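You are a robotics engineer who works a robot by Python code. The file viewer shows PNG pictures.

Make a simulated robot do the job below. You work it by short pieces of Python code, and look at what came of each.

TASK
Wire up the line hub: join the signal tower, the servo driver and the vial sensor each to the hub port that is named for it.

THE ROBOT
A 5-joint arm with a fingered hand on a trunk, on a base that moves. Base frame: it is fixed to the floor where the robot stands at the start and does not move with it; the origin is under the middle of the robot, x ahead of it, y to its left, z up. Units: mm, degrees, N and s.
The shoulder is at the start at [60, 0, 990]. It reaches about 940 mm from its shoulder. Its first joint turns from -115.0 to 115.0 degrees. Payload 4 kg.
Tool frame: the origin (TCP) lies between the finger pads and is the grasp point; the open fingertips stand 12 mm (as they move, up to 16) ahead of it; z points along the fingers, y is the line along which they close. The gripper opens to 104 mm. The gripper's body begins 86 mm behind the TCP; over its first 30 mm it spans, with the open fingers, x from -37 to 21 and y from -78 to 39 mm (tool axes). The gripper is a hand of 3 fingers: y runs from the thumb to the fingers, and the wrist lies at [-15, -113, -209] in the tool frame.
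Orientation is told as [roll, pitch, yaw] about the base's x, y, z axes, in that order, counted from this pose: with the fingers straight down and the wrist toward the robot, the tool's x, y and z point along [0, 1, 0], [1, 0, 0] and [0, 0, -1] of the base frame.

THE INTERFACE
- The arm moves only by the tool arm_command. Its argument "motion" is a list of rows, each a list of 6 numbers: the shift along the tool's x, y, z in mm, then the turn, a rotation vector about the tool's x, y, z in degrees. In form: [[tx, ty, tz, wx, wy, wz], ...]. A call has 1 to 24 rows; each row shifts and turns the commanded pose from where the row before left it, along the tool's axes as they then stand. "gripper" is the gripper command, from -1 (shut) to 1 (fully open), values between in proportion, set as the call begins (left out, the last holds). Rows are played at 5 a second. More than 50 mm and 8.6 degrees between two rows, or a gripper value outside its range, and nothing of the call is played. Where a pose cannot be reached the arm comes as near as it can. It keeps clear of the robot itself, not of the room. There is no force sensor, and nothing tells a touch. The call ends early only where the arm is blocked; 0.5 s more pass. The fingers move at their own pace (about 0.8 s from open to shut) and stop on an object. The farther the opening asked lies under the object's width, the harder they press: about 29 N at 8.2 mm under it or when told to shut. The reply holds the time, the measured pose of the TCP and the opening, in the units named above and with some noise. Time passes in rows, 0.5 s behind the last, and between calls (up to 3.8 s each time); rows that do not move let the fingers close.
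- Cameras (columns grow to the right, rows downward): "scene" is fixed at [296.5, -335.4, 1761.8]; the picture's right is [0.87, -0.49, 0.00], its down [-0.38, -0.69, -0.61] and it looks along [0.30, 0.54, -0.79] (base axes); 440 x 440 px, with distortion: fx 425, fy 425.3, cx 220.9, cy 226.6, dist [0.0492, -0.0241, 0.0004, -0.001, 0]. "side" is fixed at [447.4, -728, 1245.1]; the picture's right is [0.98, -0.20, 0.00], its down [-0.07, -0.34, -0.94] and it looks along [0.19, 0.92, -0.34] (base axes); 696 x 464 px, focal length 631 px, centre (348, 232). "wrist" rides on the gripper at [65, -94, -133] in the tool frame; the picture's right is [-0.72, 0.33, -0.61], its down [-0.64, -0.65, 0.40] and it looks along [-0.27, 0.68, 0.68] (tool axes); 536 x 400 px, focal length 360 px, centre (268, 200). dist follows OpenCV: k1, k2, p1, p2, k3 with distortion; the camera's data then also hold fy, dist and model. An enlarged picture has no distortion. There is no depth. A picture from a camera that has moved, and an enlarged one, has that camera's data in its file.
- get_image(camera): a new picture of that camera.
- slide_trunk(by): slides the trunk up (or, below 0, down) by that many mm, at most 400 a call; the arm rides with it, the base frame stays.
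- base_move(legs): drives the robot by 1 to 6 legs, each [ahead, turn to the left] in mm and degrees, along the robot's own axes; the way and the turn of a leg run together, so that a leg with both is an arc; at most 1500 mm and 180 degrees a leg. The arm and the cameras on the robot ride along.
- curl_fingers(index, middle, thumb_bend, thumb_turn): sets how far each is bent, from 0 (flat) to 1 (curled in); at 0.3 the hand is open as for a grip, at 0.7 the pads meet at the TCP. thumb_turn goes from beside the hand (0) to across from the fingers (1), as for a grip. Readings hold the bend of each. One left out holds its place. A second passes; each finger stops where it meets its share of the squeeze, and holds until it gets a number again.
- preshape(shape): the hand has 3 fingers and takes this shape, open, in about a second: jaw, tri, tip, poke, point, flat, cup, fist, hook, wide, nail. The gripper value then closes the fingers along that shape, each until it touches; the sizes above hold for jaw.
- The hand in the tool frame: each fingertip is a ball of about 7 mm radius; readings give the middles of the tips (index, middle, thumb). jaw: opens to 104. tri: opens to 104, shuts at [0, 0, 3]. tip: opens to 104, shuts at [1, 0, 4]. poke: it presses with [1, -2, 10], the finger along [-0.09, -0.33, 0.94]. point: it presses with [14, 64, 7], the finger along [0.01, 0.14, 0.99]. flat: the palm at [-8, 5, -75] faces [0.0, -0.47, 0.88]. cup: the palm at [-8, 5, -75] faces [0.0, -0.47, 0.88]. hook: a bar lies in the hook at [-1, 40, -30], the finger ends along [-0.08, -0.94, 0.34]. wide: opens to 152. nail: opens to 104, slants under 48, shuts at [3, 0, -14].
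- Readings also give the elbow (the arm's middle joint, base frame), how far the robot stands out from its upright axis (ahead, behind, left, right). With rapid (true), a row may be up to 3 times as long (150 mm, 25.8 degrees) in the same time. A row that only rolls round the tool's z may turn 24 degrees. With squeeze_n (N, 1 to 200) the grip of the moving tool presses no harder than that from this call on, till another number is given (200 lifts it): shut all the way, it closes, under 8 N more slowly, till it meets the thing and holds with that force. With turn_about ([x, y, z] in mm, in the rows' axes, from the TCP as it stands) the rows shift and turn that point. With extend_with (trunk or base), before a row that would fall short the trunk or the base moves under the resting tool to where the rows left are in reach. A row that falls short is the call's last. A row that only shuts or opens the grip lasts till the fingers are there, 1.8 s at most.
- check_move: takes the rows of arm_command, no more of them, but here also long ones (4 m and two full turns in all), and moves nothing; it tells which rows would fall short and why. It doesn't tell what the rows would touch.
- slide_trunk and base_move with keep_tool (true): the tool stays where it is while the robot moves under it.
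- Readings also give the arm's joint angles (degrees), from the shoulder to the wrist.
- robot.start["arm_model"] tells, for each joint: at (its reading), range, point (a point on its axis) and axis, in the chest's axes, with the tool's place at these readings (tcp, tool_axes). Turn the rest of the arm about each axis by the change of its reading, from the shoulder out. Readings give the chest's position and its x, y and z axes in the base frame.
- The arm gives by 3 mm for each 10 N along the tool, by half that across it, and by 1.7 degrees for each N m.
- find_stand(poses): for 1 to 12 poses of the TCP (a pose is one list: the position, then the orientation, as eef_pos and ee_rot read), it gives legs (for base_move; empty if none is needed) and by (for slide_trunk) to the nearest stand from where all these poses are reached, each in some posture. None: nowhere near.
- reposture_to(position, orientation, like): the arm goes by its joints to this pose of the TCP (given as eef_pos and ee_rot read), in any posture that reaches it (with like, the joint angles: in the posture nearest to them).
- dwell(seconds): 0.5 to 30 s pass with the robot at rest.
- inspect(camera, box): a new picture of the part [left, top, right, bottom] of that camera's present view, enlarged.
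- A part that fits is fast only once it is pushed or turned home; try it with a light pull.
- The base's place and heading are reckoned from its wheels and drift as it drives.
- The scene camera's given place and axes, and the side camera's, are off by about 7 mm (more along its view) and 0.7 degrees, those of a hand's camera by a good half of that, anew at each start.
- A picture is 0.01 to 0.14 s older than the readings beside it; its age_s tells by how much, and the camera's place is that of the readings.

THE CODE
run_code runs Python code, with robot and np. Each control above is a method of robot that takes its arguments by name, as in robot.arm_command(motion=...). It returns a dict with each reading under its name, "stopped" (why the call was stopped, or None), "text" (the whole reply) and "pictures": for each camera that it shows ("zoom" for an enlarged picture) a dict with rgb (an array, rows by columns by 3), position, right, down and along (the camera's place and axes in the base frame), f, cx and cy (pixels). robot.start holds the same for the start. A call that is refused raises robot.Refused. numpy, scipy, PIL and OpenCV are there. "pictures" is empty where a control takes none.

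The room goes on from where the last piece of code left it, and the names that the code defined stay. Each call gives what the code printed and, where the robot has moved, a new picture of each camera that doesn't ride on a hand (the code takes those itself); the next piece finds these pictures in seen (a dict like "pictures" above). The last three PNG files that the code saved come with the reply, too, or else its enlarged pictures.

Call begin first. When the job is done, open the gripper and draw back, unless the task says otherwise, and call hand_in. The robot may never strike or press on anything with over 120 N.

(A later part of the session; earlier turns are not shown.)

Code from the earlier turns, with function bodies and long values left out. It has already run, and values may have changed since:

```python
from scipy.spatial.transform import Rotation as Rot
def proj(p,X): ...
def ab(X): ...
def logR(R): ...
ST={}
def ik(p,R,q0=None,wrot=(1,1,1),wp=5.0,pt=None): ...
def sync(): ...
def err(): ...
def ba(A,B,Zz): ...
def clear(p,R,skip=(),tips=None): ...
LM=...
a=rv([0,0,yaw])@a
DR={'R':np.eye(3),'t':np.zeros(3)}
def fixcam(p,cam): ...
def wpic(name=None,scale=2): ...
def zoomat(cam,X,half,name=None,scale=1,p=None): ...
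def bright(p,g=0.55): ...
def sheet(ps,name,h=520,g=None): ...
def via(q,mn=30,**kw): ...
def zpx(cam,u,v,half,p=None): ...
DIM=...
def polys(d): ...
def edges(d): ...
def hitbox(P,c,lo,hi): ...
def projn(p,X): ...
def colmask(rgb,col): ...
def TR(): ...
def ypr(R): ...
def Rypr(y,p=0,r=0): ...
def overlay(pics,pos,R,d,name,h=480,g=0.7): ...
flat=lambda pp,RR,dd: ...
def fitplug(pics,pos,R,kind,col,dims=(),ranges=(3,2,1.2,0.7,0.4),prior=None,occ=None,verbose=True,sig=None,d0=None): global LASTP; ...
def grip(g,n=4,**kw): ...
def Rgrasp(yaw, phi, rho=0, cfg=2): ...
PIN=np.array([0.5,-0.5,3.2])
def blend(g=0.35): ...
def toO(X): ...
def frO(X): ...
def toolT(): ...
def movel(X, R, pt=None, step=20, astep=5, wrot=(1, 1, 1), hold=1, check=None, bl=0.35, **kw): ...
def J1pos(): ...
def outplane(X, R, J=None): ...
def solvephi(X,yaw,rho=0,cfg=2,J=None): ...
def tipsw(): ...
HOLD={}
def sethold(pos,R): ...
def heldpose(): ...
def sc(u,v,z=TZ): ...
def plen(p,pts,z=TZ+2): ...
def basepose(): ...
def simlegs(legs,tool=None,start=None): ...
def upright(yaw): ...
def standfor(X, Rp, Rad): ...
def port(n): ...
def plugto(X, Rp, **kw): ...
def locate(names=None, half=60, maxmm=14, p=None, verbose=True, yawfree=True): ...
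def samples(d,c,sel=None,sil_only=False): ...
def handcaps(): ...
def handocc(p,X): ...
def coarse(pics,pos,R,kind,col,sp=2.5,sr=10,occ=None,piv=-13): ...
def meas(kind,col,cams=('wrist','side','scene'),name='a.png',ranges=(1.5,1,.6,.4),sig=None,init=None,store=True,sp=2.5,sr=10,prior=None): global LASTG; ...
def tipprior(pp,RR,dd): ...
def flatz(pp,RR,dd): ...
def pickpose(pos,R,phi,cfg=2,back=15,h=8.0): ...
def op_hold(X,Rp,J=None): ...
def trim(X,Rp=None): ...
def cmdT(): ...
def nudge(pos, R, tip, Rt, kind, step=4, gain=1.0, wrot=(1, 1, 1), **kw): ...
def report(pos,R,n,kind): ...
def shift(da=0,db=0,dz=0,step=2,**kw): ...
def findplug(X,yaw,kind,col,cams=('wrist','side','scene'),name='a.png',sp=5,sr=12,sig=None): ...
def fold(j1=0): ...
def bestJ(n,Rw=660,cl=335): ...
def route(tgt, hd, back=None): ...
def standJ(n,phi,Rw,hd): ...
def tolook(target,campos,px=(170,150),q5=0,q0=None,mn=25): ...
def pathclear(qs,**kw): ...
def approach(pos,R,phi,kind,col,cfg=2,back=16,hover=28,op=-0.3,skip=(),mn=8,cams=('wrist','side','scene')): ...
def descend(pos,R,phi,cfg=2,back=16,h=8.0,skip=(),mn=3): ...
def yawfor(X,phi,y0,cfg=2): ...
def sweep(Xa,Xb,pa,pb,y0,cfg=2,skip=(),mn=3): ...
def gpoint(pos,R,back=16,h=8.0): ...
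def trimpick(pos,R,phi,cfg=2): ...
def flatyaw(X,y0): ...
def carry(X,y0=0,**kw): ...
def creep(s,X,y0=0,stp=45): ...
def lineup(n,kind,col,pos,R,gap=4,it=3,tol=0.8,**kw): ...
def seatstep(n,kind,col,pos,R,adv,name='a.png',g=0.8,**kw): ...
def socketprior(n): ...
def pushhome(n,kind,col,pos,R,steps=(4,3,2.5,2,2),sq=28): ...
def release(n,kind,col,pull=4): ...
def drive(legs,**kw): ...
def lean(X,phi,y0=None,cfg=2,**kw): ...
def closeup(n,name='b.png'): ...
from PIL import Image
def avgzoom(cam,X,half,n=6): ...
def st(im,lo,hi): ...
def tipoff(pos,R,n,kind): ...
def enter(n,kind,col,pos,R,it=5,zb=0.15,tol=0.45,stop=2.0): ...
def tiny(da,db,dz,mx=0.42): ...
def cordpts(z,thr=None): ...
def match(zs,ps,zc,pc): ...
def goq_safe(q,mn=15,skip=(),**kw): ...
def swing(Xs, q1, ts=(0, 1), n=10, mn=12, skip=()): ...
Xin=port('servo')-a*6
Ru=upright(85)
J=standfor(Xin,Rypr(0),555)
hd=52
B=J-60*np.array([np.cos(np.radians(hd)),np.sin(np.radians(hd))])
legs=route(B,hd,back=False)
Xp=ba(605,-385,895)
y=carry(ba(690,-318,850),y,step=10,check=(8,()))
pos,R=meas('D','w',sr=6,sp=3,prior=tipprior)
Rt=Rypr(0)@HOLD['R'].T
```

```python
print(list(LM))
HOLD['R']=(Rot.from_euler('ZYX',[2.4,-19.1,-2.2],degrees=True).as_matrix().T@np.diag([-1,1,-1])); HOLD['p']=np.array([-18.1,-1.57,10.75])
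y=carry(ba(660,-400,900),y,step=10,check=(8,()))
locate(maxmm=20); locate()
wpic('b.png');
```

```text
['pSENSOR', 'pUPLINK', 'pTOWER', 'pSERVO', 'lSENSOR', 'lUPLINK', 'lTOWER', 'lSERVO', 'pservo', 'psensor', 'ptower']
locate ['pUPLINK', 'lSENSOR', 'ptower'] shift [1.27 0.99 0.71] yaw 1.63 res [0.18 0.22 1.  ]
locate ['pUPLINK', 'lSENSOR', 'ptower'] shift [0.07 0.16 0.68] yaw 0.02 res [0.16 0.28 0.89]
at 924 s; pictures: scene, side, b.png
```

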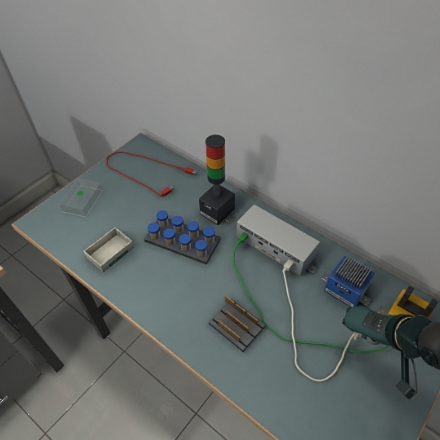

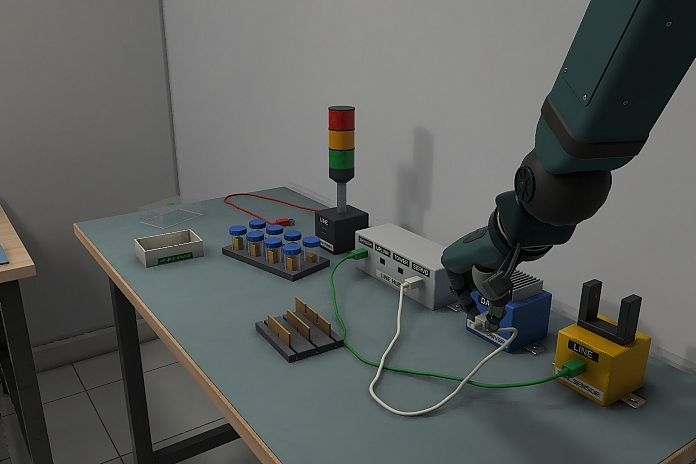

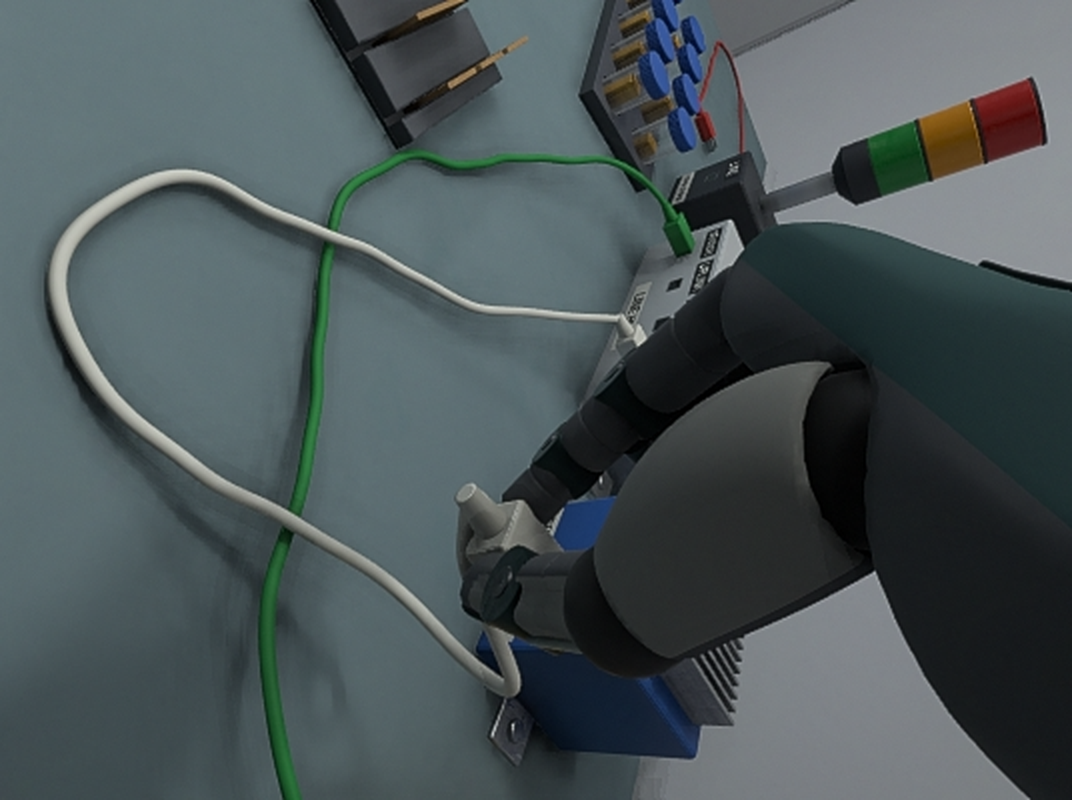

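```python
y=carry(ba(680,-318,865),y,step=10,check=(8,())); y=carry(ba(700,-318,843),y,step=8,check=(8,())); print(y)
pos,R=meas('D','w',sr=5,sp=3,prior=tipprior); report(pos,R,'servo','D'); print(op_hold(Xin,Rypr(0)))
closeup('servo')
```

```text
1.4532929944078037
fit [ 699.8  -316.39  843.12] ypr [ 1.13 -0.63 -1.48] n [43, 51, 35] inl 0.94 sd [0.45 0.55 0.59 1.28 0.51 0.53] sh [ 1.23  0.17 -0.23  0.25  0.02 -0.15] {}
 in hand [-17.34  -1.43  11.5 ] tilt [  2.45 -18.3   -3.76] tips in plug [-19.13  13.19   3.01 -19.12 -11.82   2.27]
  tip-port (a,b,z) [-18.8    2.23   2.1 ]  face gap 28.4 ypr [ 1.13 -0.63 -1.48]
1.9013867339982984
at 928 s; pictures: scene, side, a.png, b.png
```

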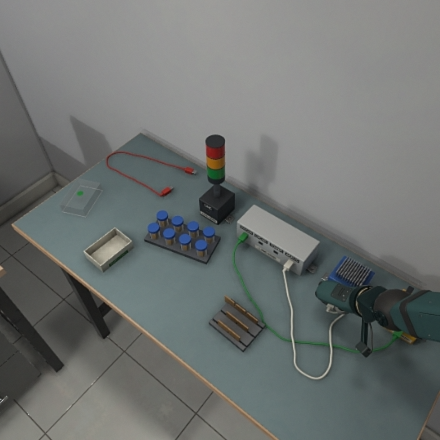

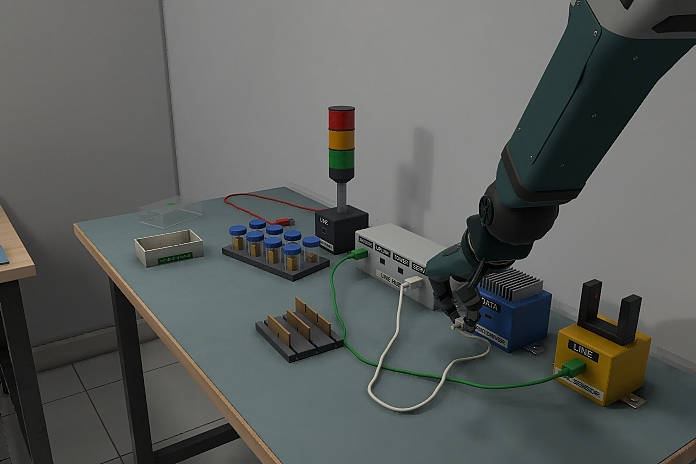

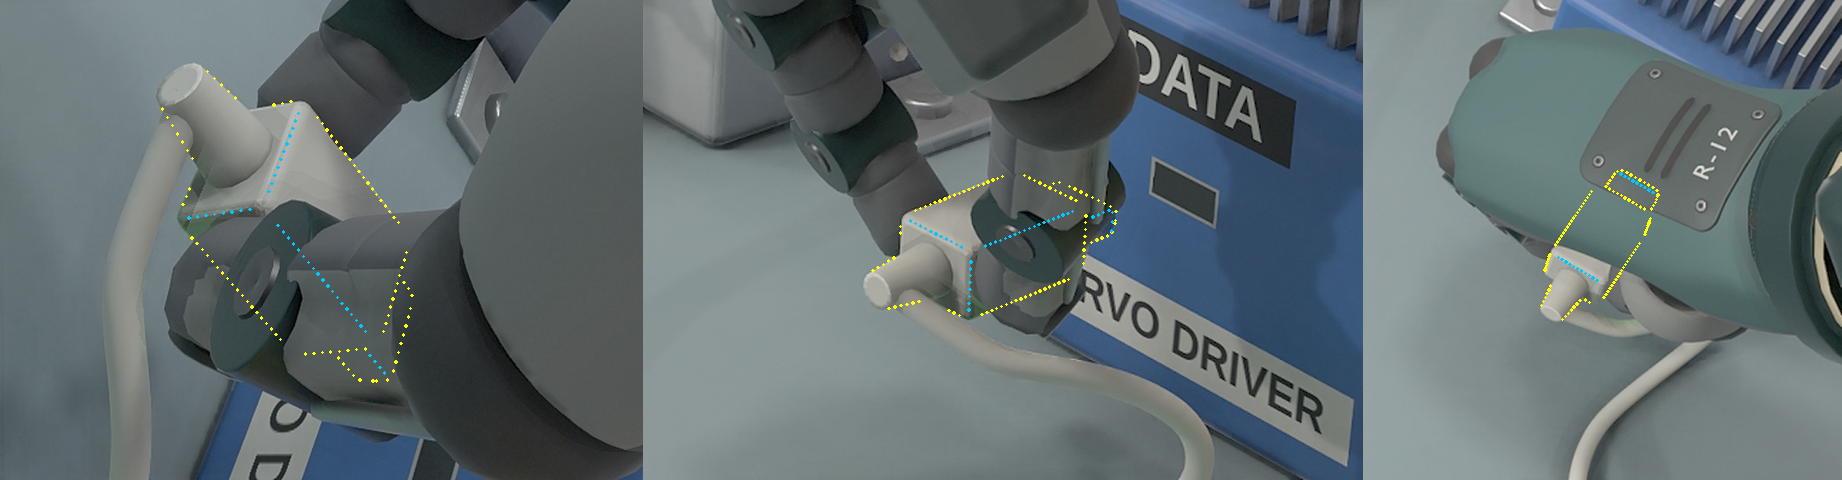

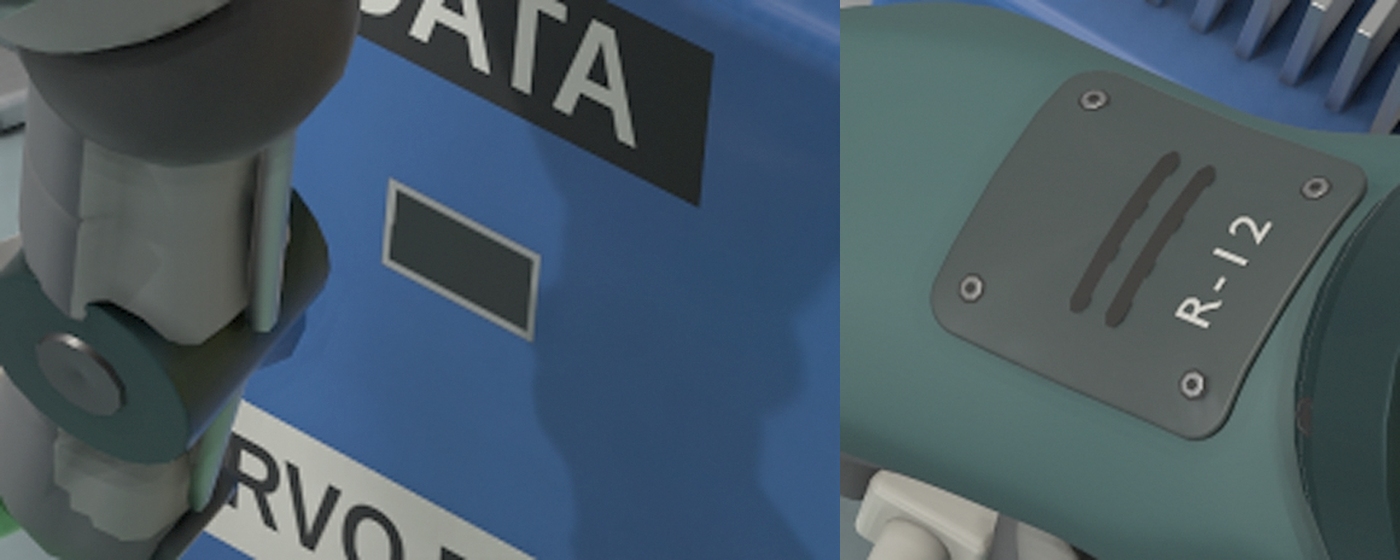

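```python
Rt=Rypr(0,-1.5,0)
e=nudge(pos,R,port('servo')-a*7,Rt,'D',step=4); print('resid',TR().T@e)
pos,R=meas('D','w',sr=3,sp=1.5,prior=tipprior); report(pos,R,'servo','D')
e=nudge(pos,R,port('servo')-a*2.5,Rt,'D',step=3,gain=0.6); print('resid',TR().T@e)
pos,R=meas('D','w',sr=3,sp=1.5,prior=tipprior); report(pos,R,'servo','D')
closeup('servo')
```

```text
resid [0.06 0.13 0.13]
fit [ 711.87 -318.87  845.02] ypr [-0.59 -5.35  1.75] n [15, 32, 33] inl 0.91 sd [0.45 0.59 0.74 2.36 0.96 0.66] sh [-0.15 -0.58 -0.19  0.12  0.2  -0.19] {}
 in hand [-19.2   -0.99   8.13] tilt [  1.41 -14.26  -1.83] tips in plug [-19.97  12.83   0.23 -19.76 -12.19   0.24]
  tip-port (a,b,z) [-6.77 -0.54  4.79]  face gap 16.3 ypr [-0.59 -5.35  1.75]
resid [-0.53 -1.14 -1.1 ]
fit [ 716.46 -318.65  838.13] ypr [-1.4  -0.94  0.24] n [42, 49, 36] inl 0.90 sd [0.45 0.55 0.64 1.6  0.74 0.56] sh [ 0.71  0.16 -0.09  0.11  0.07  0.01] {}
 in hand [-17.8   -0.65   8.79] tilt [  1.11 -17.65  -1.84] tips in plug [-18.89  12.34   0.08 -18.55 -12.68   0.13]
  tip-port (a,b,z) [-2.14 -0.45 -2.85]  face gap 11.7 ypr [-1.4  -0.94  0.24]
at 930 s; pictures: scene, side, a.png, b.png
```

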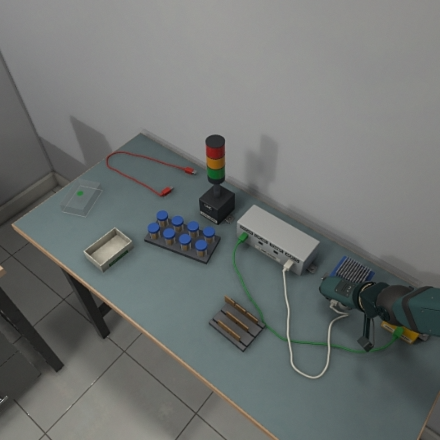

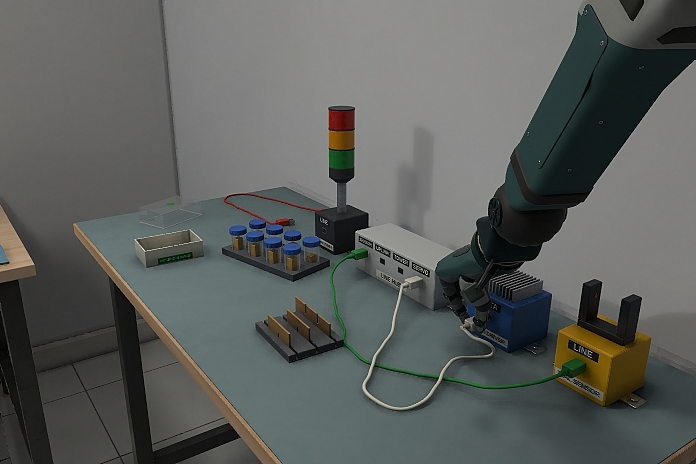

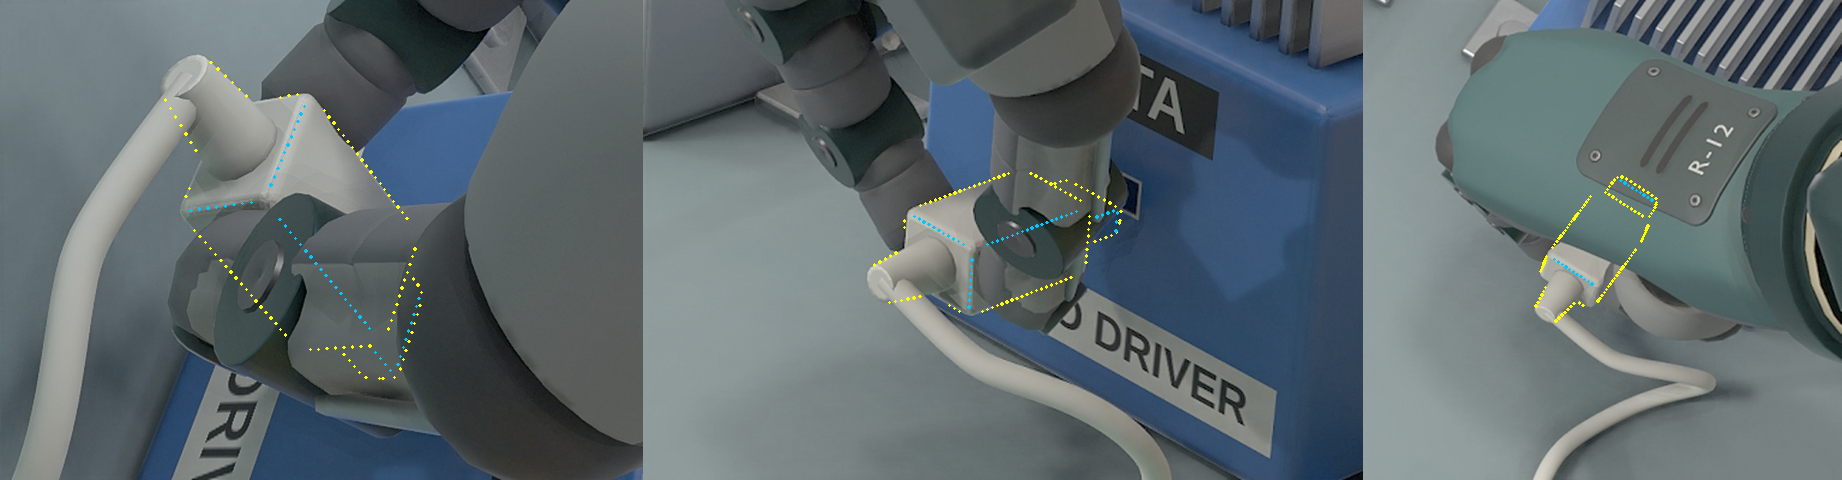

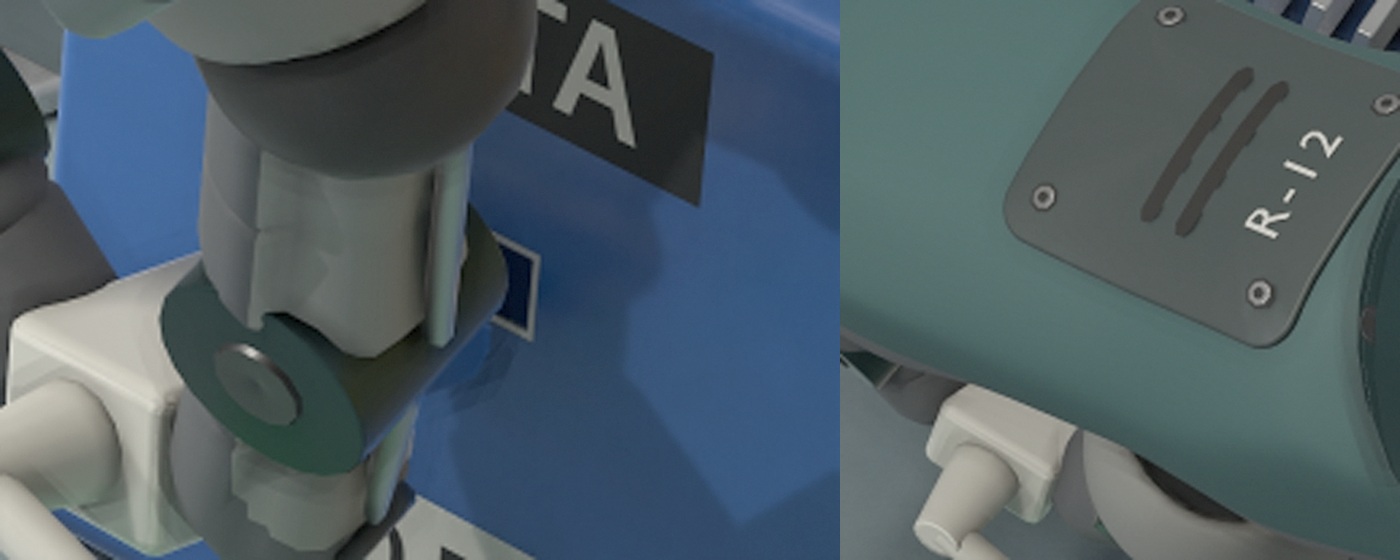

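```python
def m2(n,kind,col,**kw):
    kw.setdefault('prior',tipprior); kw.setdefault('sr',0)
    pos,R=meas(kind,col,ranges=(2.0,1.5,1,.6,.4),**kw); report(pos,R,n,kind); print('  err',TR().T@err()[0],'\n'); return pos,R
e=nudge(pos,R,port('servo')-a*2.2,Rt,'D',step=2,gain=0.7); print('resid',TR().T@e)
pos,R=m2('servo','D','w')
pos,R=m2('servo','D','w')
closeup('servo')
```

```text
resid [-0.1  -0.21 -0.21]
fit [ 716.37 -318.17  840.27] ypr [-0.77 -1.6  -0.77] n [16, 46, 36] inl 0.88 sd [0.46 0.56 0.65 1.55 0.72 0.61] sh [ 0.3   0.64 -0.24  0.09  0.08 -0.11] {}
 in hand [-18.7   -1.02   9.9 ] tilt [  1.55 -17.27  -2.56] tips in plug [-20.03  12.76   1.16 -19.79 -12.25   0.9 ]
  tip-port (a,b,z) [-2.23  0.13 -0.6 ]  face gap 11.8 ypr [-0.77 -1.6  -0.77]
  err [0.08 0.18 0.1 ] 

fit [ 716.68 -318.42  840.14] ypr [-1.56 -2.1   0.96] n [32, 51, 34] inl 0.92 sd [0.45 0.57 0.63 1.55 0.69 0.66] sh [ 0.42 -0.79  0.02  0.16  0.03 -0.12] {}
 in hand [-18.97  -1.27  10.11] tilt [  0.24 -16.79  -0.77] tips in plug [-20.51  12.76   1.09 -19.92 -12.25   1.57]
  tip-port (a,b,z) [-1.93 -0.25 -0.64]  face gap 11.5 ypr [-1.56 -2.1   0.96]
  err [0.08 0.18 0.1 ]
at 931 s; pictures: scene, side, a.png, b.png
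```

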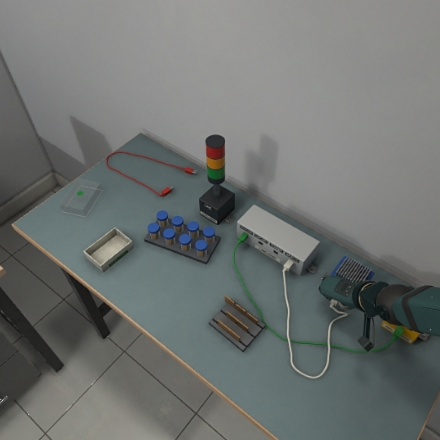

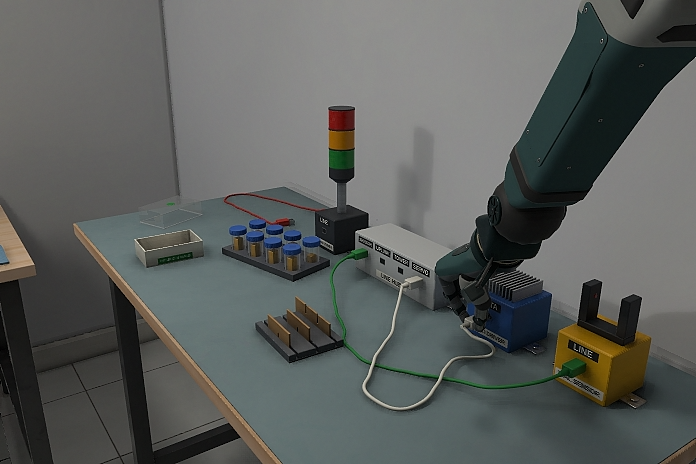

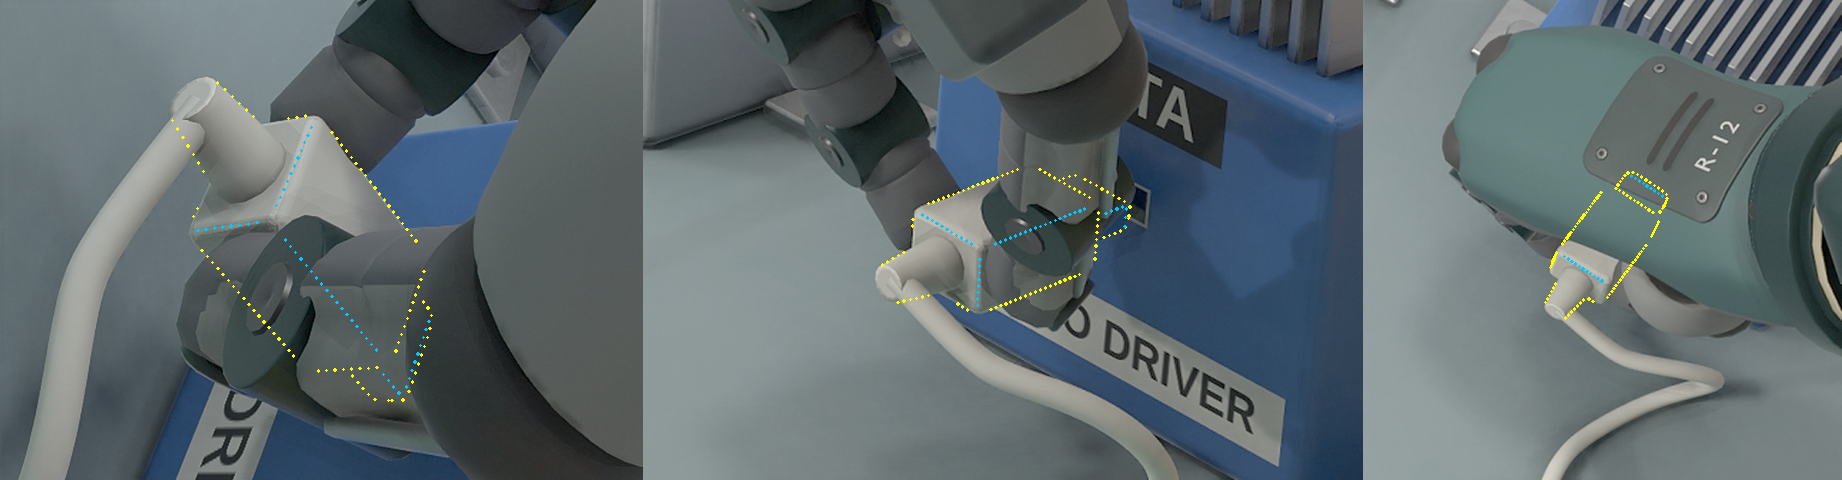

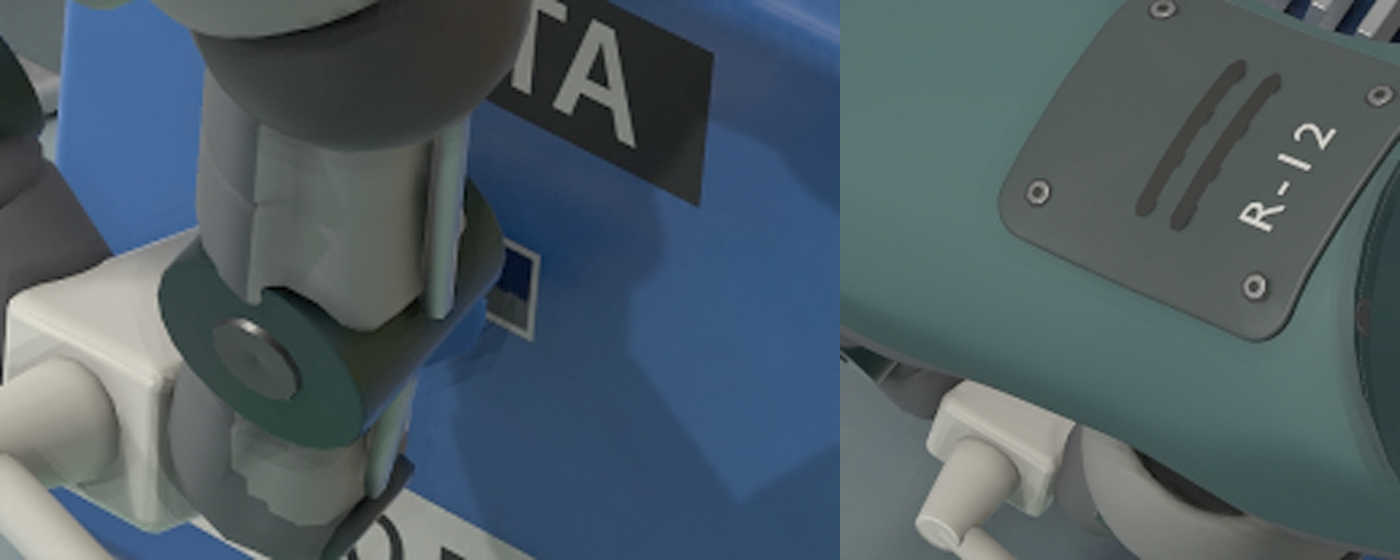

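```python
from PIL import ImageDraw
def nosecheck(n,kind,pos,R,name='b.png',cams=('side',),k=1.8):
    d=DIM[kind]; outs=[]
    for c in cams:
        z=zoomat(c,port(n)-a*4,12 if c=='side' else 10); im=Image.fromarray((255*(z['rgb']/255.)**.7).astype(np.uint8)); im=im.resize((int(im.width*k),int(im.height*k)),Image.BICUBIC); im0=im.copy(); dr=ImageDraw.Draw(im)
        for sy in(-1,1):
            P=[(0,sy*d['Wn']/2,-d['Hn']/2),(d['Ln']-d['cl'],sy*d['Wn']/2,-d['Hn']/2),(d['Ln'],sy*(d['Wn']/2-d['ci']),-d['Hn']/2+d['ci']),(d['Ln'],sy*(d['Wn']/2-d['ci']),d['Hn']/2-d['ci']),(d['Ln']-d['cl'],sy*d['Wn']/2,d['Hn']/2),(0,sy*d['Wn']/2,d['Hn']/2)]
            dr.line([tuple((np.array(proj(z,pos+R@np.array(p))))*k) for p in P],fill=(255,255,0) if sy<0 else (0,200,255),width=1)
        h=im.height; w=im.width; box=(w//2-h//2+60,60,w//2+h//2-60,h-60)
        outs+= [np.array(im0.crop(box).resize((640,640))),np.array(im.crop(box).resize((640,640)))]
    Image.fromarray(np.hstack(outs)).save(name)
shift(1.5,0.1,0.6)
pos,R=m2('servo','D','w'); pos,R=m2('servo','D','w')
nosecheck('servo','D',pos,R)
```

```text
fit [ 718.34 -317.75  839.84] ypr [-0.44 -1.25  0.1 ] n [39, 49, 36] inl 0.95 sd [0.44 0.55 0.62 1.5  0.69 0.57] sh [ 0.18 -1.08 -0.06  0.18  0.14 -0.17] {}
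 in hand [-17.94  -0.99  10.44] tilt [  1.63 -18.04  -1.98] tips in plug [-19.42  12.8    1.51 -19.29 -12.22   1.51]
  tip-port (a,b,z) [-0.26  0.61 -1.08]  face gap 9.9 ypr [-0.44 -1.25  0.1 ]
  err [ 1.1  0.3 -0.3] 

fit [ 718.3  -317.78  839.93] ypr [-0.45 -1.35  0.34] n [39, 51, 35] inl 0.95 sd [0.44 0.54 0.62 1.41 0.69 0.56] sh [ 0.15 -1.09 -0.07  0.17  0.16 -0.17] {}
 in hand [-17.92  -1.02  10.34] tilt [  1.54 -17.95  -1.72] tips in plug [-19.38  12.83   1.4  -19.24 -12.19   1.51]
  tip-port (a,b,z) [-0.31  0.57 -0.97]  face gap 9.9 ypr [-0.45 -1.35  0.34]
  err [ 1.1  0.3 -0.3]
at 932 s; pictures: scene, side, a.png, b.png
```

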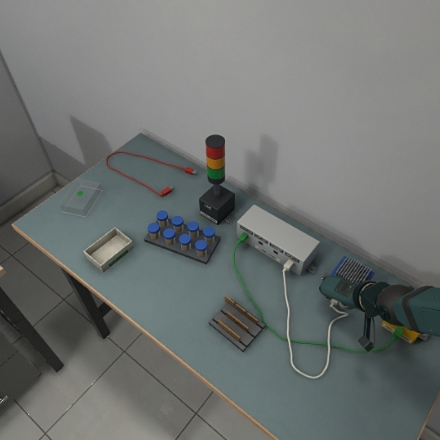

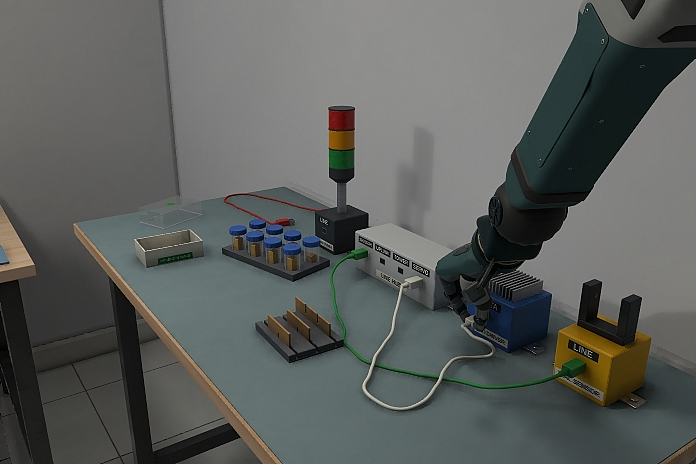

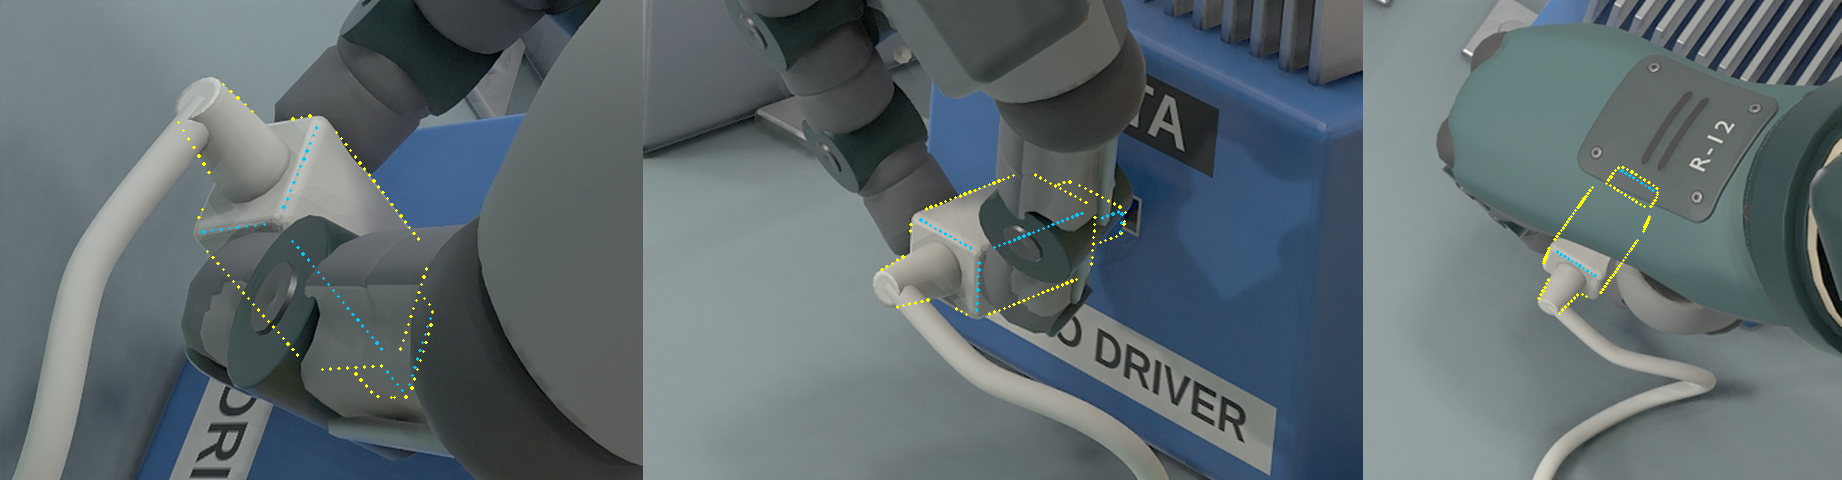

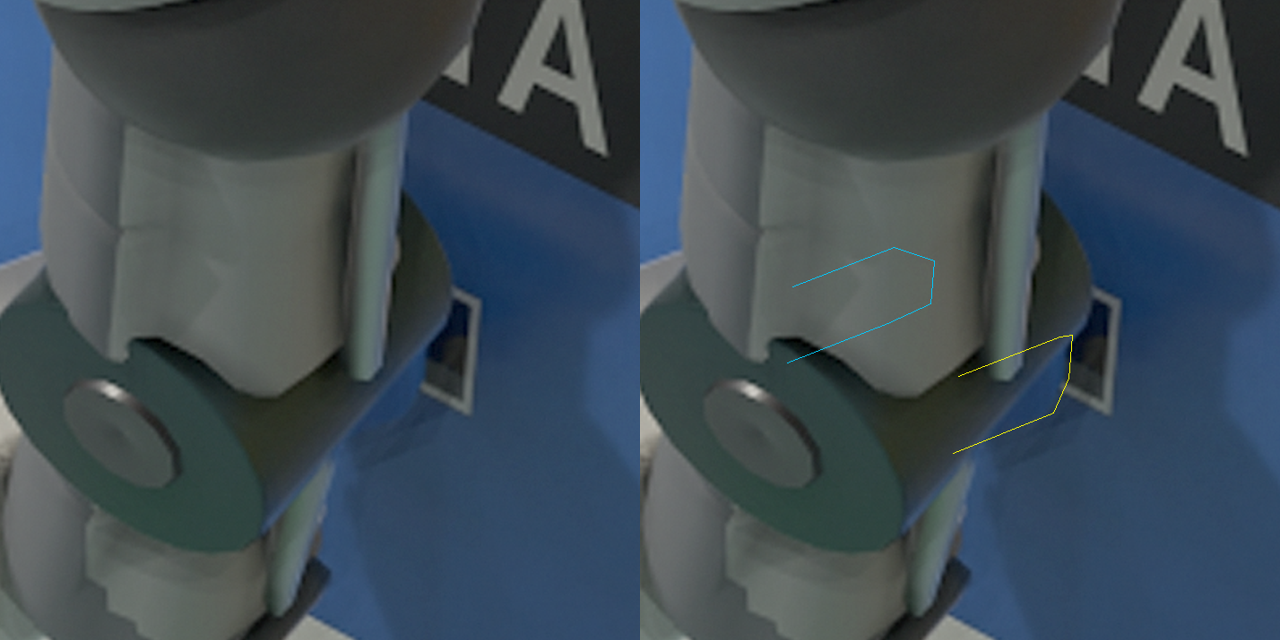

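```python
shift(0.3,-0.8,1.1)
pos,R=m2('servo','D','w')
for i in range(2):
    e=tipoff(pos,R,'servo','D'); e[1]+=0.2
    shift(1.2 if np.abs(e[1:]).max()<0.8 else 0,-0.8*e[1],-0.8*e[2]+0.1)
    pos,R=m2('servo','D','w')
nosecheck('servo','D',pos,R)
```

```text
fit [ 718.35 -319.93  842.28] ypr [-3.87 -4.29 -0.1 ] n [39, 48, 34] inl 0.93 sd [0.44 0.54 0.62 1.45 0.69 0.61] sh [ 1.13  0.05 -0.07  0.15  0.09  0.07] {}
 in hand [-18.28  -1.48   9.23] tilt [ -1.69 -15.    -2.35] tips in plug [-20.08  12.14   1.4  -18.46 -12.82   1.2 ]
  tip-port (a,b,z) [-0.3  -2.15  1.87]  face gap 9.9 ypr [-3.87 -4.29 -0.1 ]
  err [ 0.85 -0.57 -0.2 ] 

fit [ 718.78 -316.52  840.38] ypr [-0.55 -1.5   0.1 ] n [44, 48, 38] inl 0.92 sd [0.45 0.54 0.62 1.39 0.72 0.55] sh [ 1.19 -0.46 -0.12  0.2   0.17 -0.  ] {}
 in hand [-17.46  -0.71  10.35] tilt [  1.52 -17.79  -1.97] tips in plug [-18.97  12.47   1.66 -18.79 -12.55   1.65]
  tip-port (a,b,z) [ 0.18  1.81 -0.5 ]  face gap 9.4 ypr [-0.55 -1.5   0.1 ]
  err [1.72 0.47 0.6 ] 

fit [ 718.45 -318.89  841.77] ypr [-1.99 -2.73  0.07] n [39, 51, 36] inl 0.90 sd [0.44 0.55 0.61 1.41 0.61 0.61] sh [ 0.35 -0.23 -0.16  0.14  0.18 -0.09] {}
 in hand [-18.02  -1.19  10.07] tilt [  0.1  -16.46  -2.04] tips in plug [-19.69  12.48   1.71 -18.88 -12.53   1.66]
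  tip-port (a,b,z) [-0.16 -0.79  1.1 ]  face gap 9.7 ypr [-1.99 -2.73  0.07]
  err [0.97 0.24 1.1 ]
at 934 s; pictures: scene, side, a.png, b.png
```

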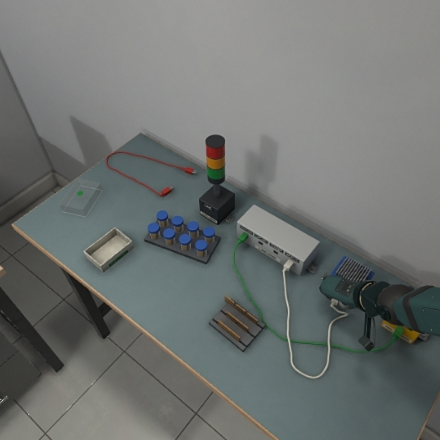

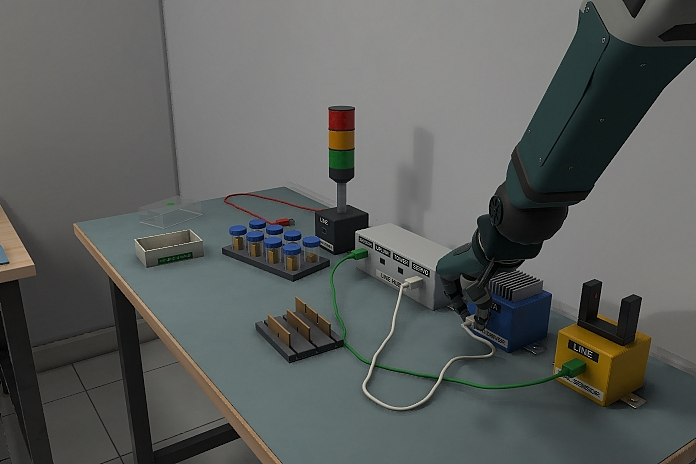

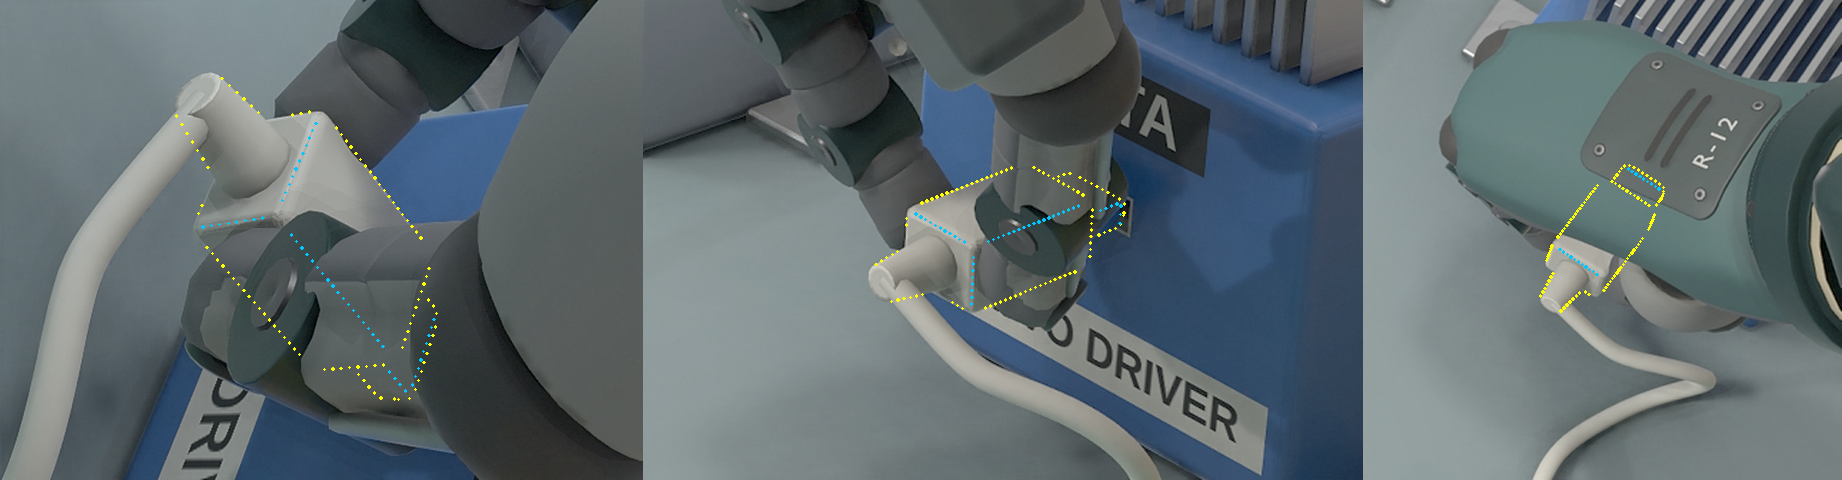

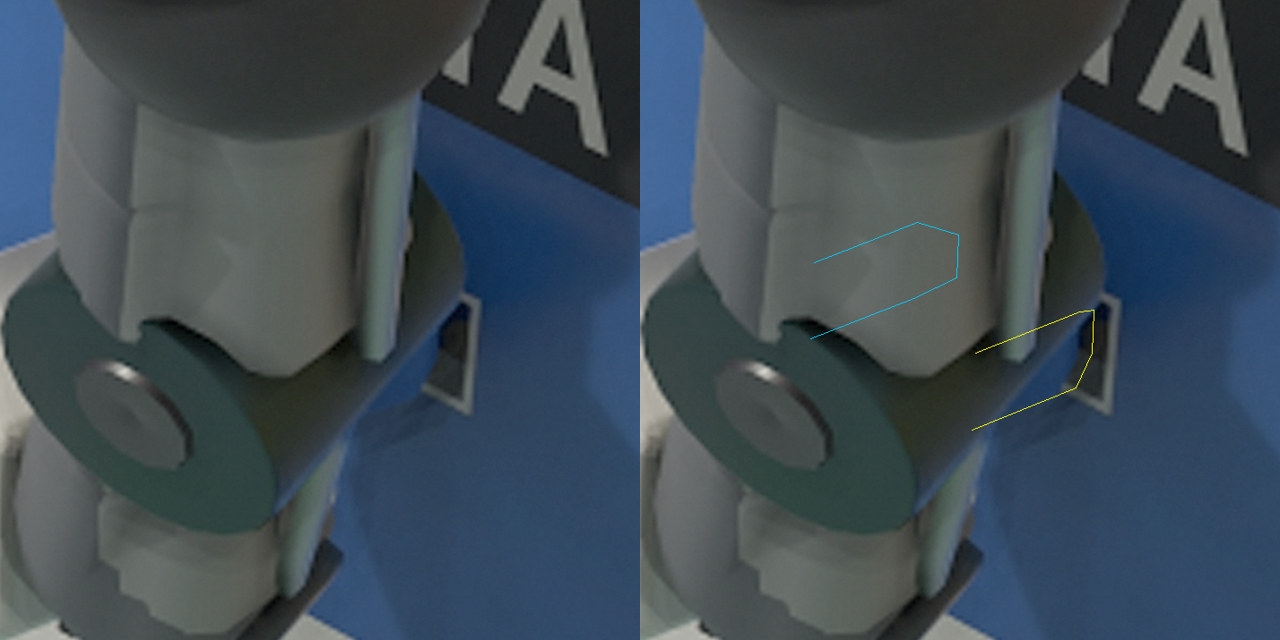

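```python
def Rin(t): return Rot.from_euler('ZYX',t,degrees=True).as_matrix().T@np.diag([-1,1,-1])
def holdprior(t,sd=0.3):
    H=Rin(t)
    def f(pp,RR,dd):
        p,Rtl=toolT(); return np.r_[logR(RR@(Rtl@H).T)/sd,tipprior(pp,RR,dd)]
    return f
HP=holdprior([2.3,-18.4,-2.1])
pos,R=m2('servo','D','w',prior=HP); pos,R=m2('servo','D','w',prior=HP)
nosecheck('servo','D',pos,R)
```

```text
fit [ 718.52 -318.02  840.96] ypr [ 0.05 -0.76 -0.02] n [42, 51, 36] inl 0.95 sd [0.44 0.5  0.57 0.29 0.26 0.24] sh [ 0.3  -0.26 -0.17  0.13  0.23 -0.07] {}
 in hand [-17.78  -0.35  10.89] tilt [  2.16 -18.43  -2.11] tips in plug [-19.33  12.3    1.86 -19.42 -12.72   1.81]
  tip-port (a,b,z) [-0.08  0.42 -0.05]  face gap 9.7 ypr [ 0.05 -0.76 -0.02]
  err [0.97 0.24 1.1 ] 

fit [ 718.49 -318.03  840.98] ypr [ 0.04 -0.75 -0.01] n [42, 53, 36] inl 0.95 sd [0.44 0.5  0.57 0.29 0.26 0.24] sh [ 0.31 -0.28 -0.17  0.14  0.23 -0.08] {}
 in hand [-17.76  -0.37  10.86] tilt [  2.15 -18.44  -2.1 ] tips in plug [-19.31  12.32   1.84 -19.39 -12.7    1.79]
  tip-port (a,b,z) [-0.11  0.4  -0.03]  face gap 9.7 ypr [ 0.04 -0.75 -0.01]
  err [0.97 0.24 1.1 ]
at 934 s; pictures: a.png, b.png
```

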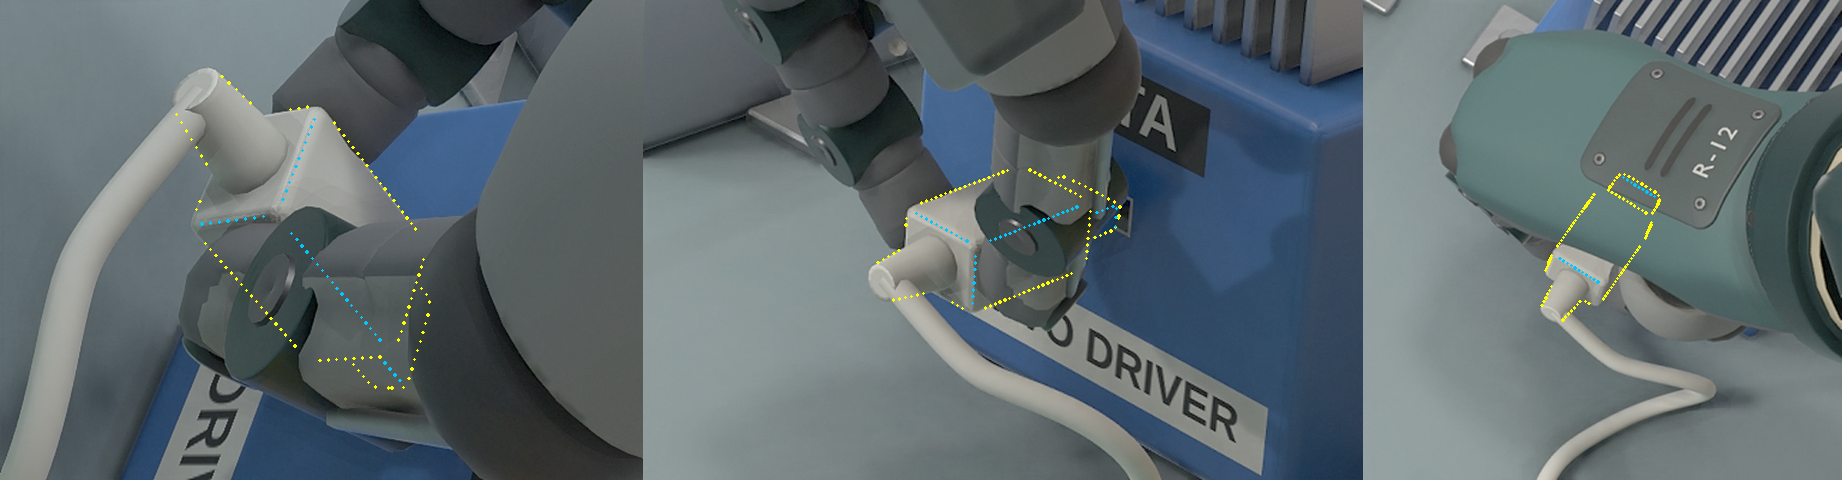

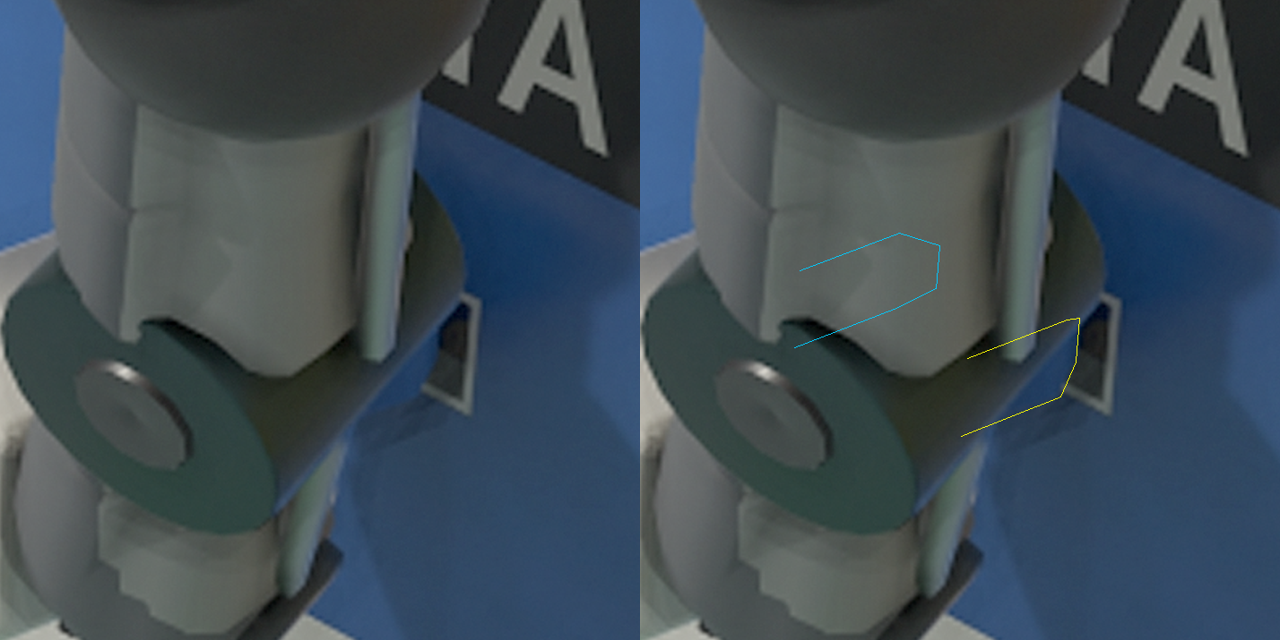

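```python
HP=holdprior([2.3,-18.4,-2.1],0.6)
for s,db,dz in [(1.5,-0.3,0.1),(1.5,0,0),(1.5,0,0)]:
    shift(s,db,dz); pos,R=m2('servo','D','w',prior=HP)
    e=tipoff(pos,R,'servo','D')
    if np.abs(e[1:]).max()>0.9: break
nosecheck('servo','D',pos,R)
```

```text
fit [ 719.3  -318.18  840.91] ypr [-0.04 -0.8   0.06] n [36, 50, 34] inl 0.90 sd [0.45 0.53 0.59 0.56 0.42 0.38] sh [ 0.27  0.11 -0.12  0.06  0.11 -0.02] {}
 in hand [-18.47  -0.45  10.32] tilt [  2.05 -18.39  -2.03] tips in plug [-19.83  12.41   1.11 -19.87 -12.61   1.09]
  tip-port (a,b,z) [ 0.7   0.25 -0.08]  face gap 8.9 ypr [-0.04 -0.8   0.06]
  err [-0.21  0.52  0.2 ] 

fit [ 720.09 -318.38  841.14] ypr [-0.33 -0.82 -0.02] n [43, 51, 37] inl 0.94 sd [0.44 0.52 0.59 0.55 0.45 0.38] sh [-0.11  0.09 -0.19  0.03  0.22 -0.03] {}
 in hand [-16.99  -0.41  10.1 ] tilt [  1.88 -18.37  -2.11] tips in plug [-18.39  12.27   1.38 -18.35 -12.75   1.33]
  tip-port (a,b,z) [ 1.49 -0.    0.15]  face gap 8.1 ypr [-0.33 -0.82 -0.02]
  err [0.52 0.21 0.7 ] 

fit [ 720.53 -317.53  840.99] ypr [ 0.1  -0.98 -0.18] n [20, 49, 37] inl 0.94 sd [0.46 0.54 0.61 0.56 0.4  0.41] sh [ 0.34  0.9   0.05 -0.02 -0.33 -0.01] {}
 in hand [-17.28  -1.24  11.57] tilt [  2.23 -18.4   -2.16] tips in plug [-19.04  13.17   2.71 -19.14 -11.85   2.64]
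  tip-port (a,b,z) [1.93 0.92 0.03]  face gap 7.7 ypr [ 0.1  -0.98 -0.18]
  err [-1.29  1.84  1.9 ]
at 935 s; pictures: scene, side, a.png, b.png
```

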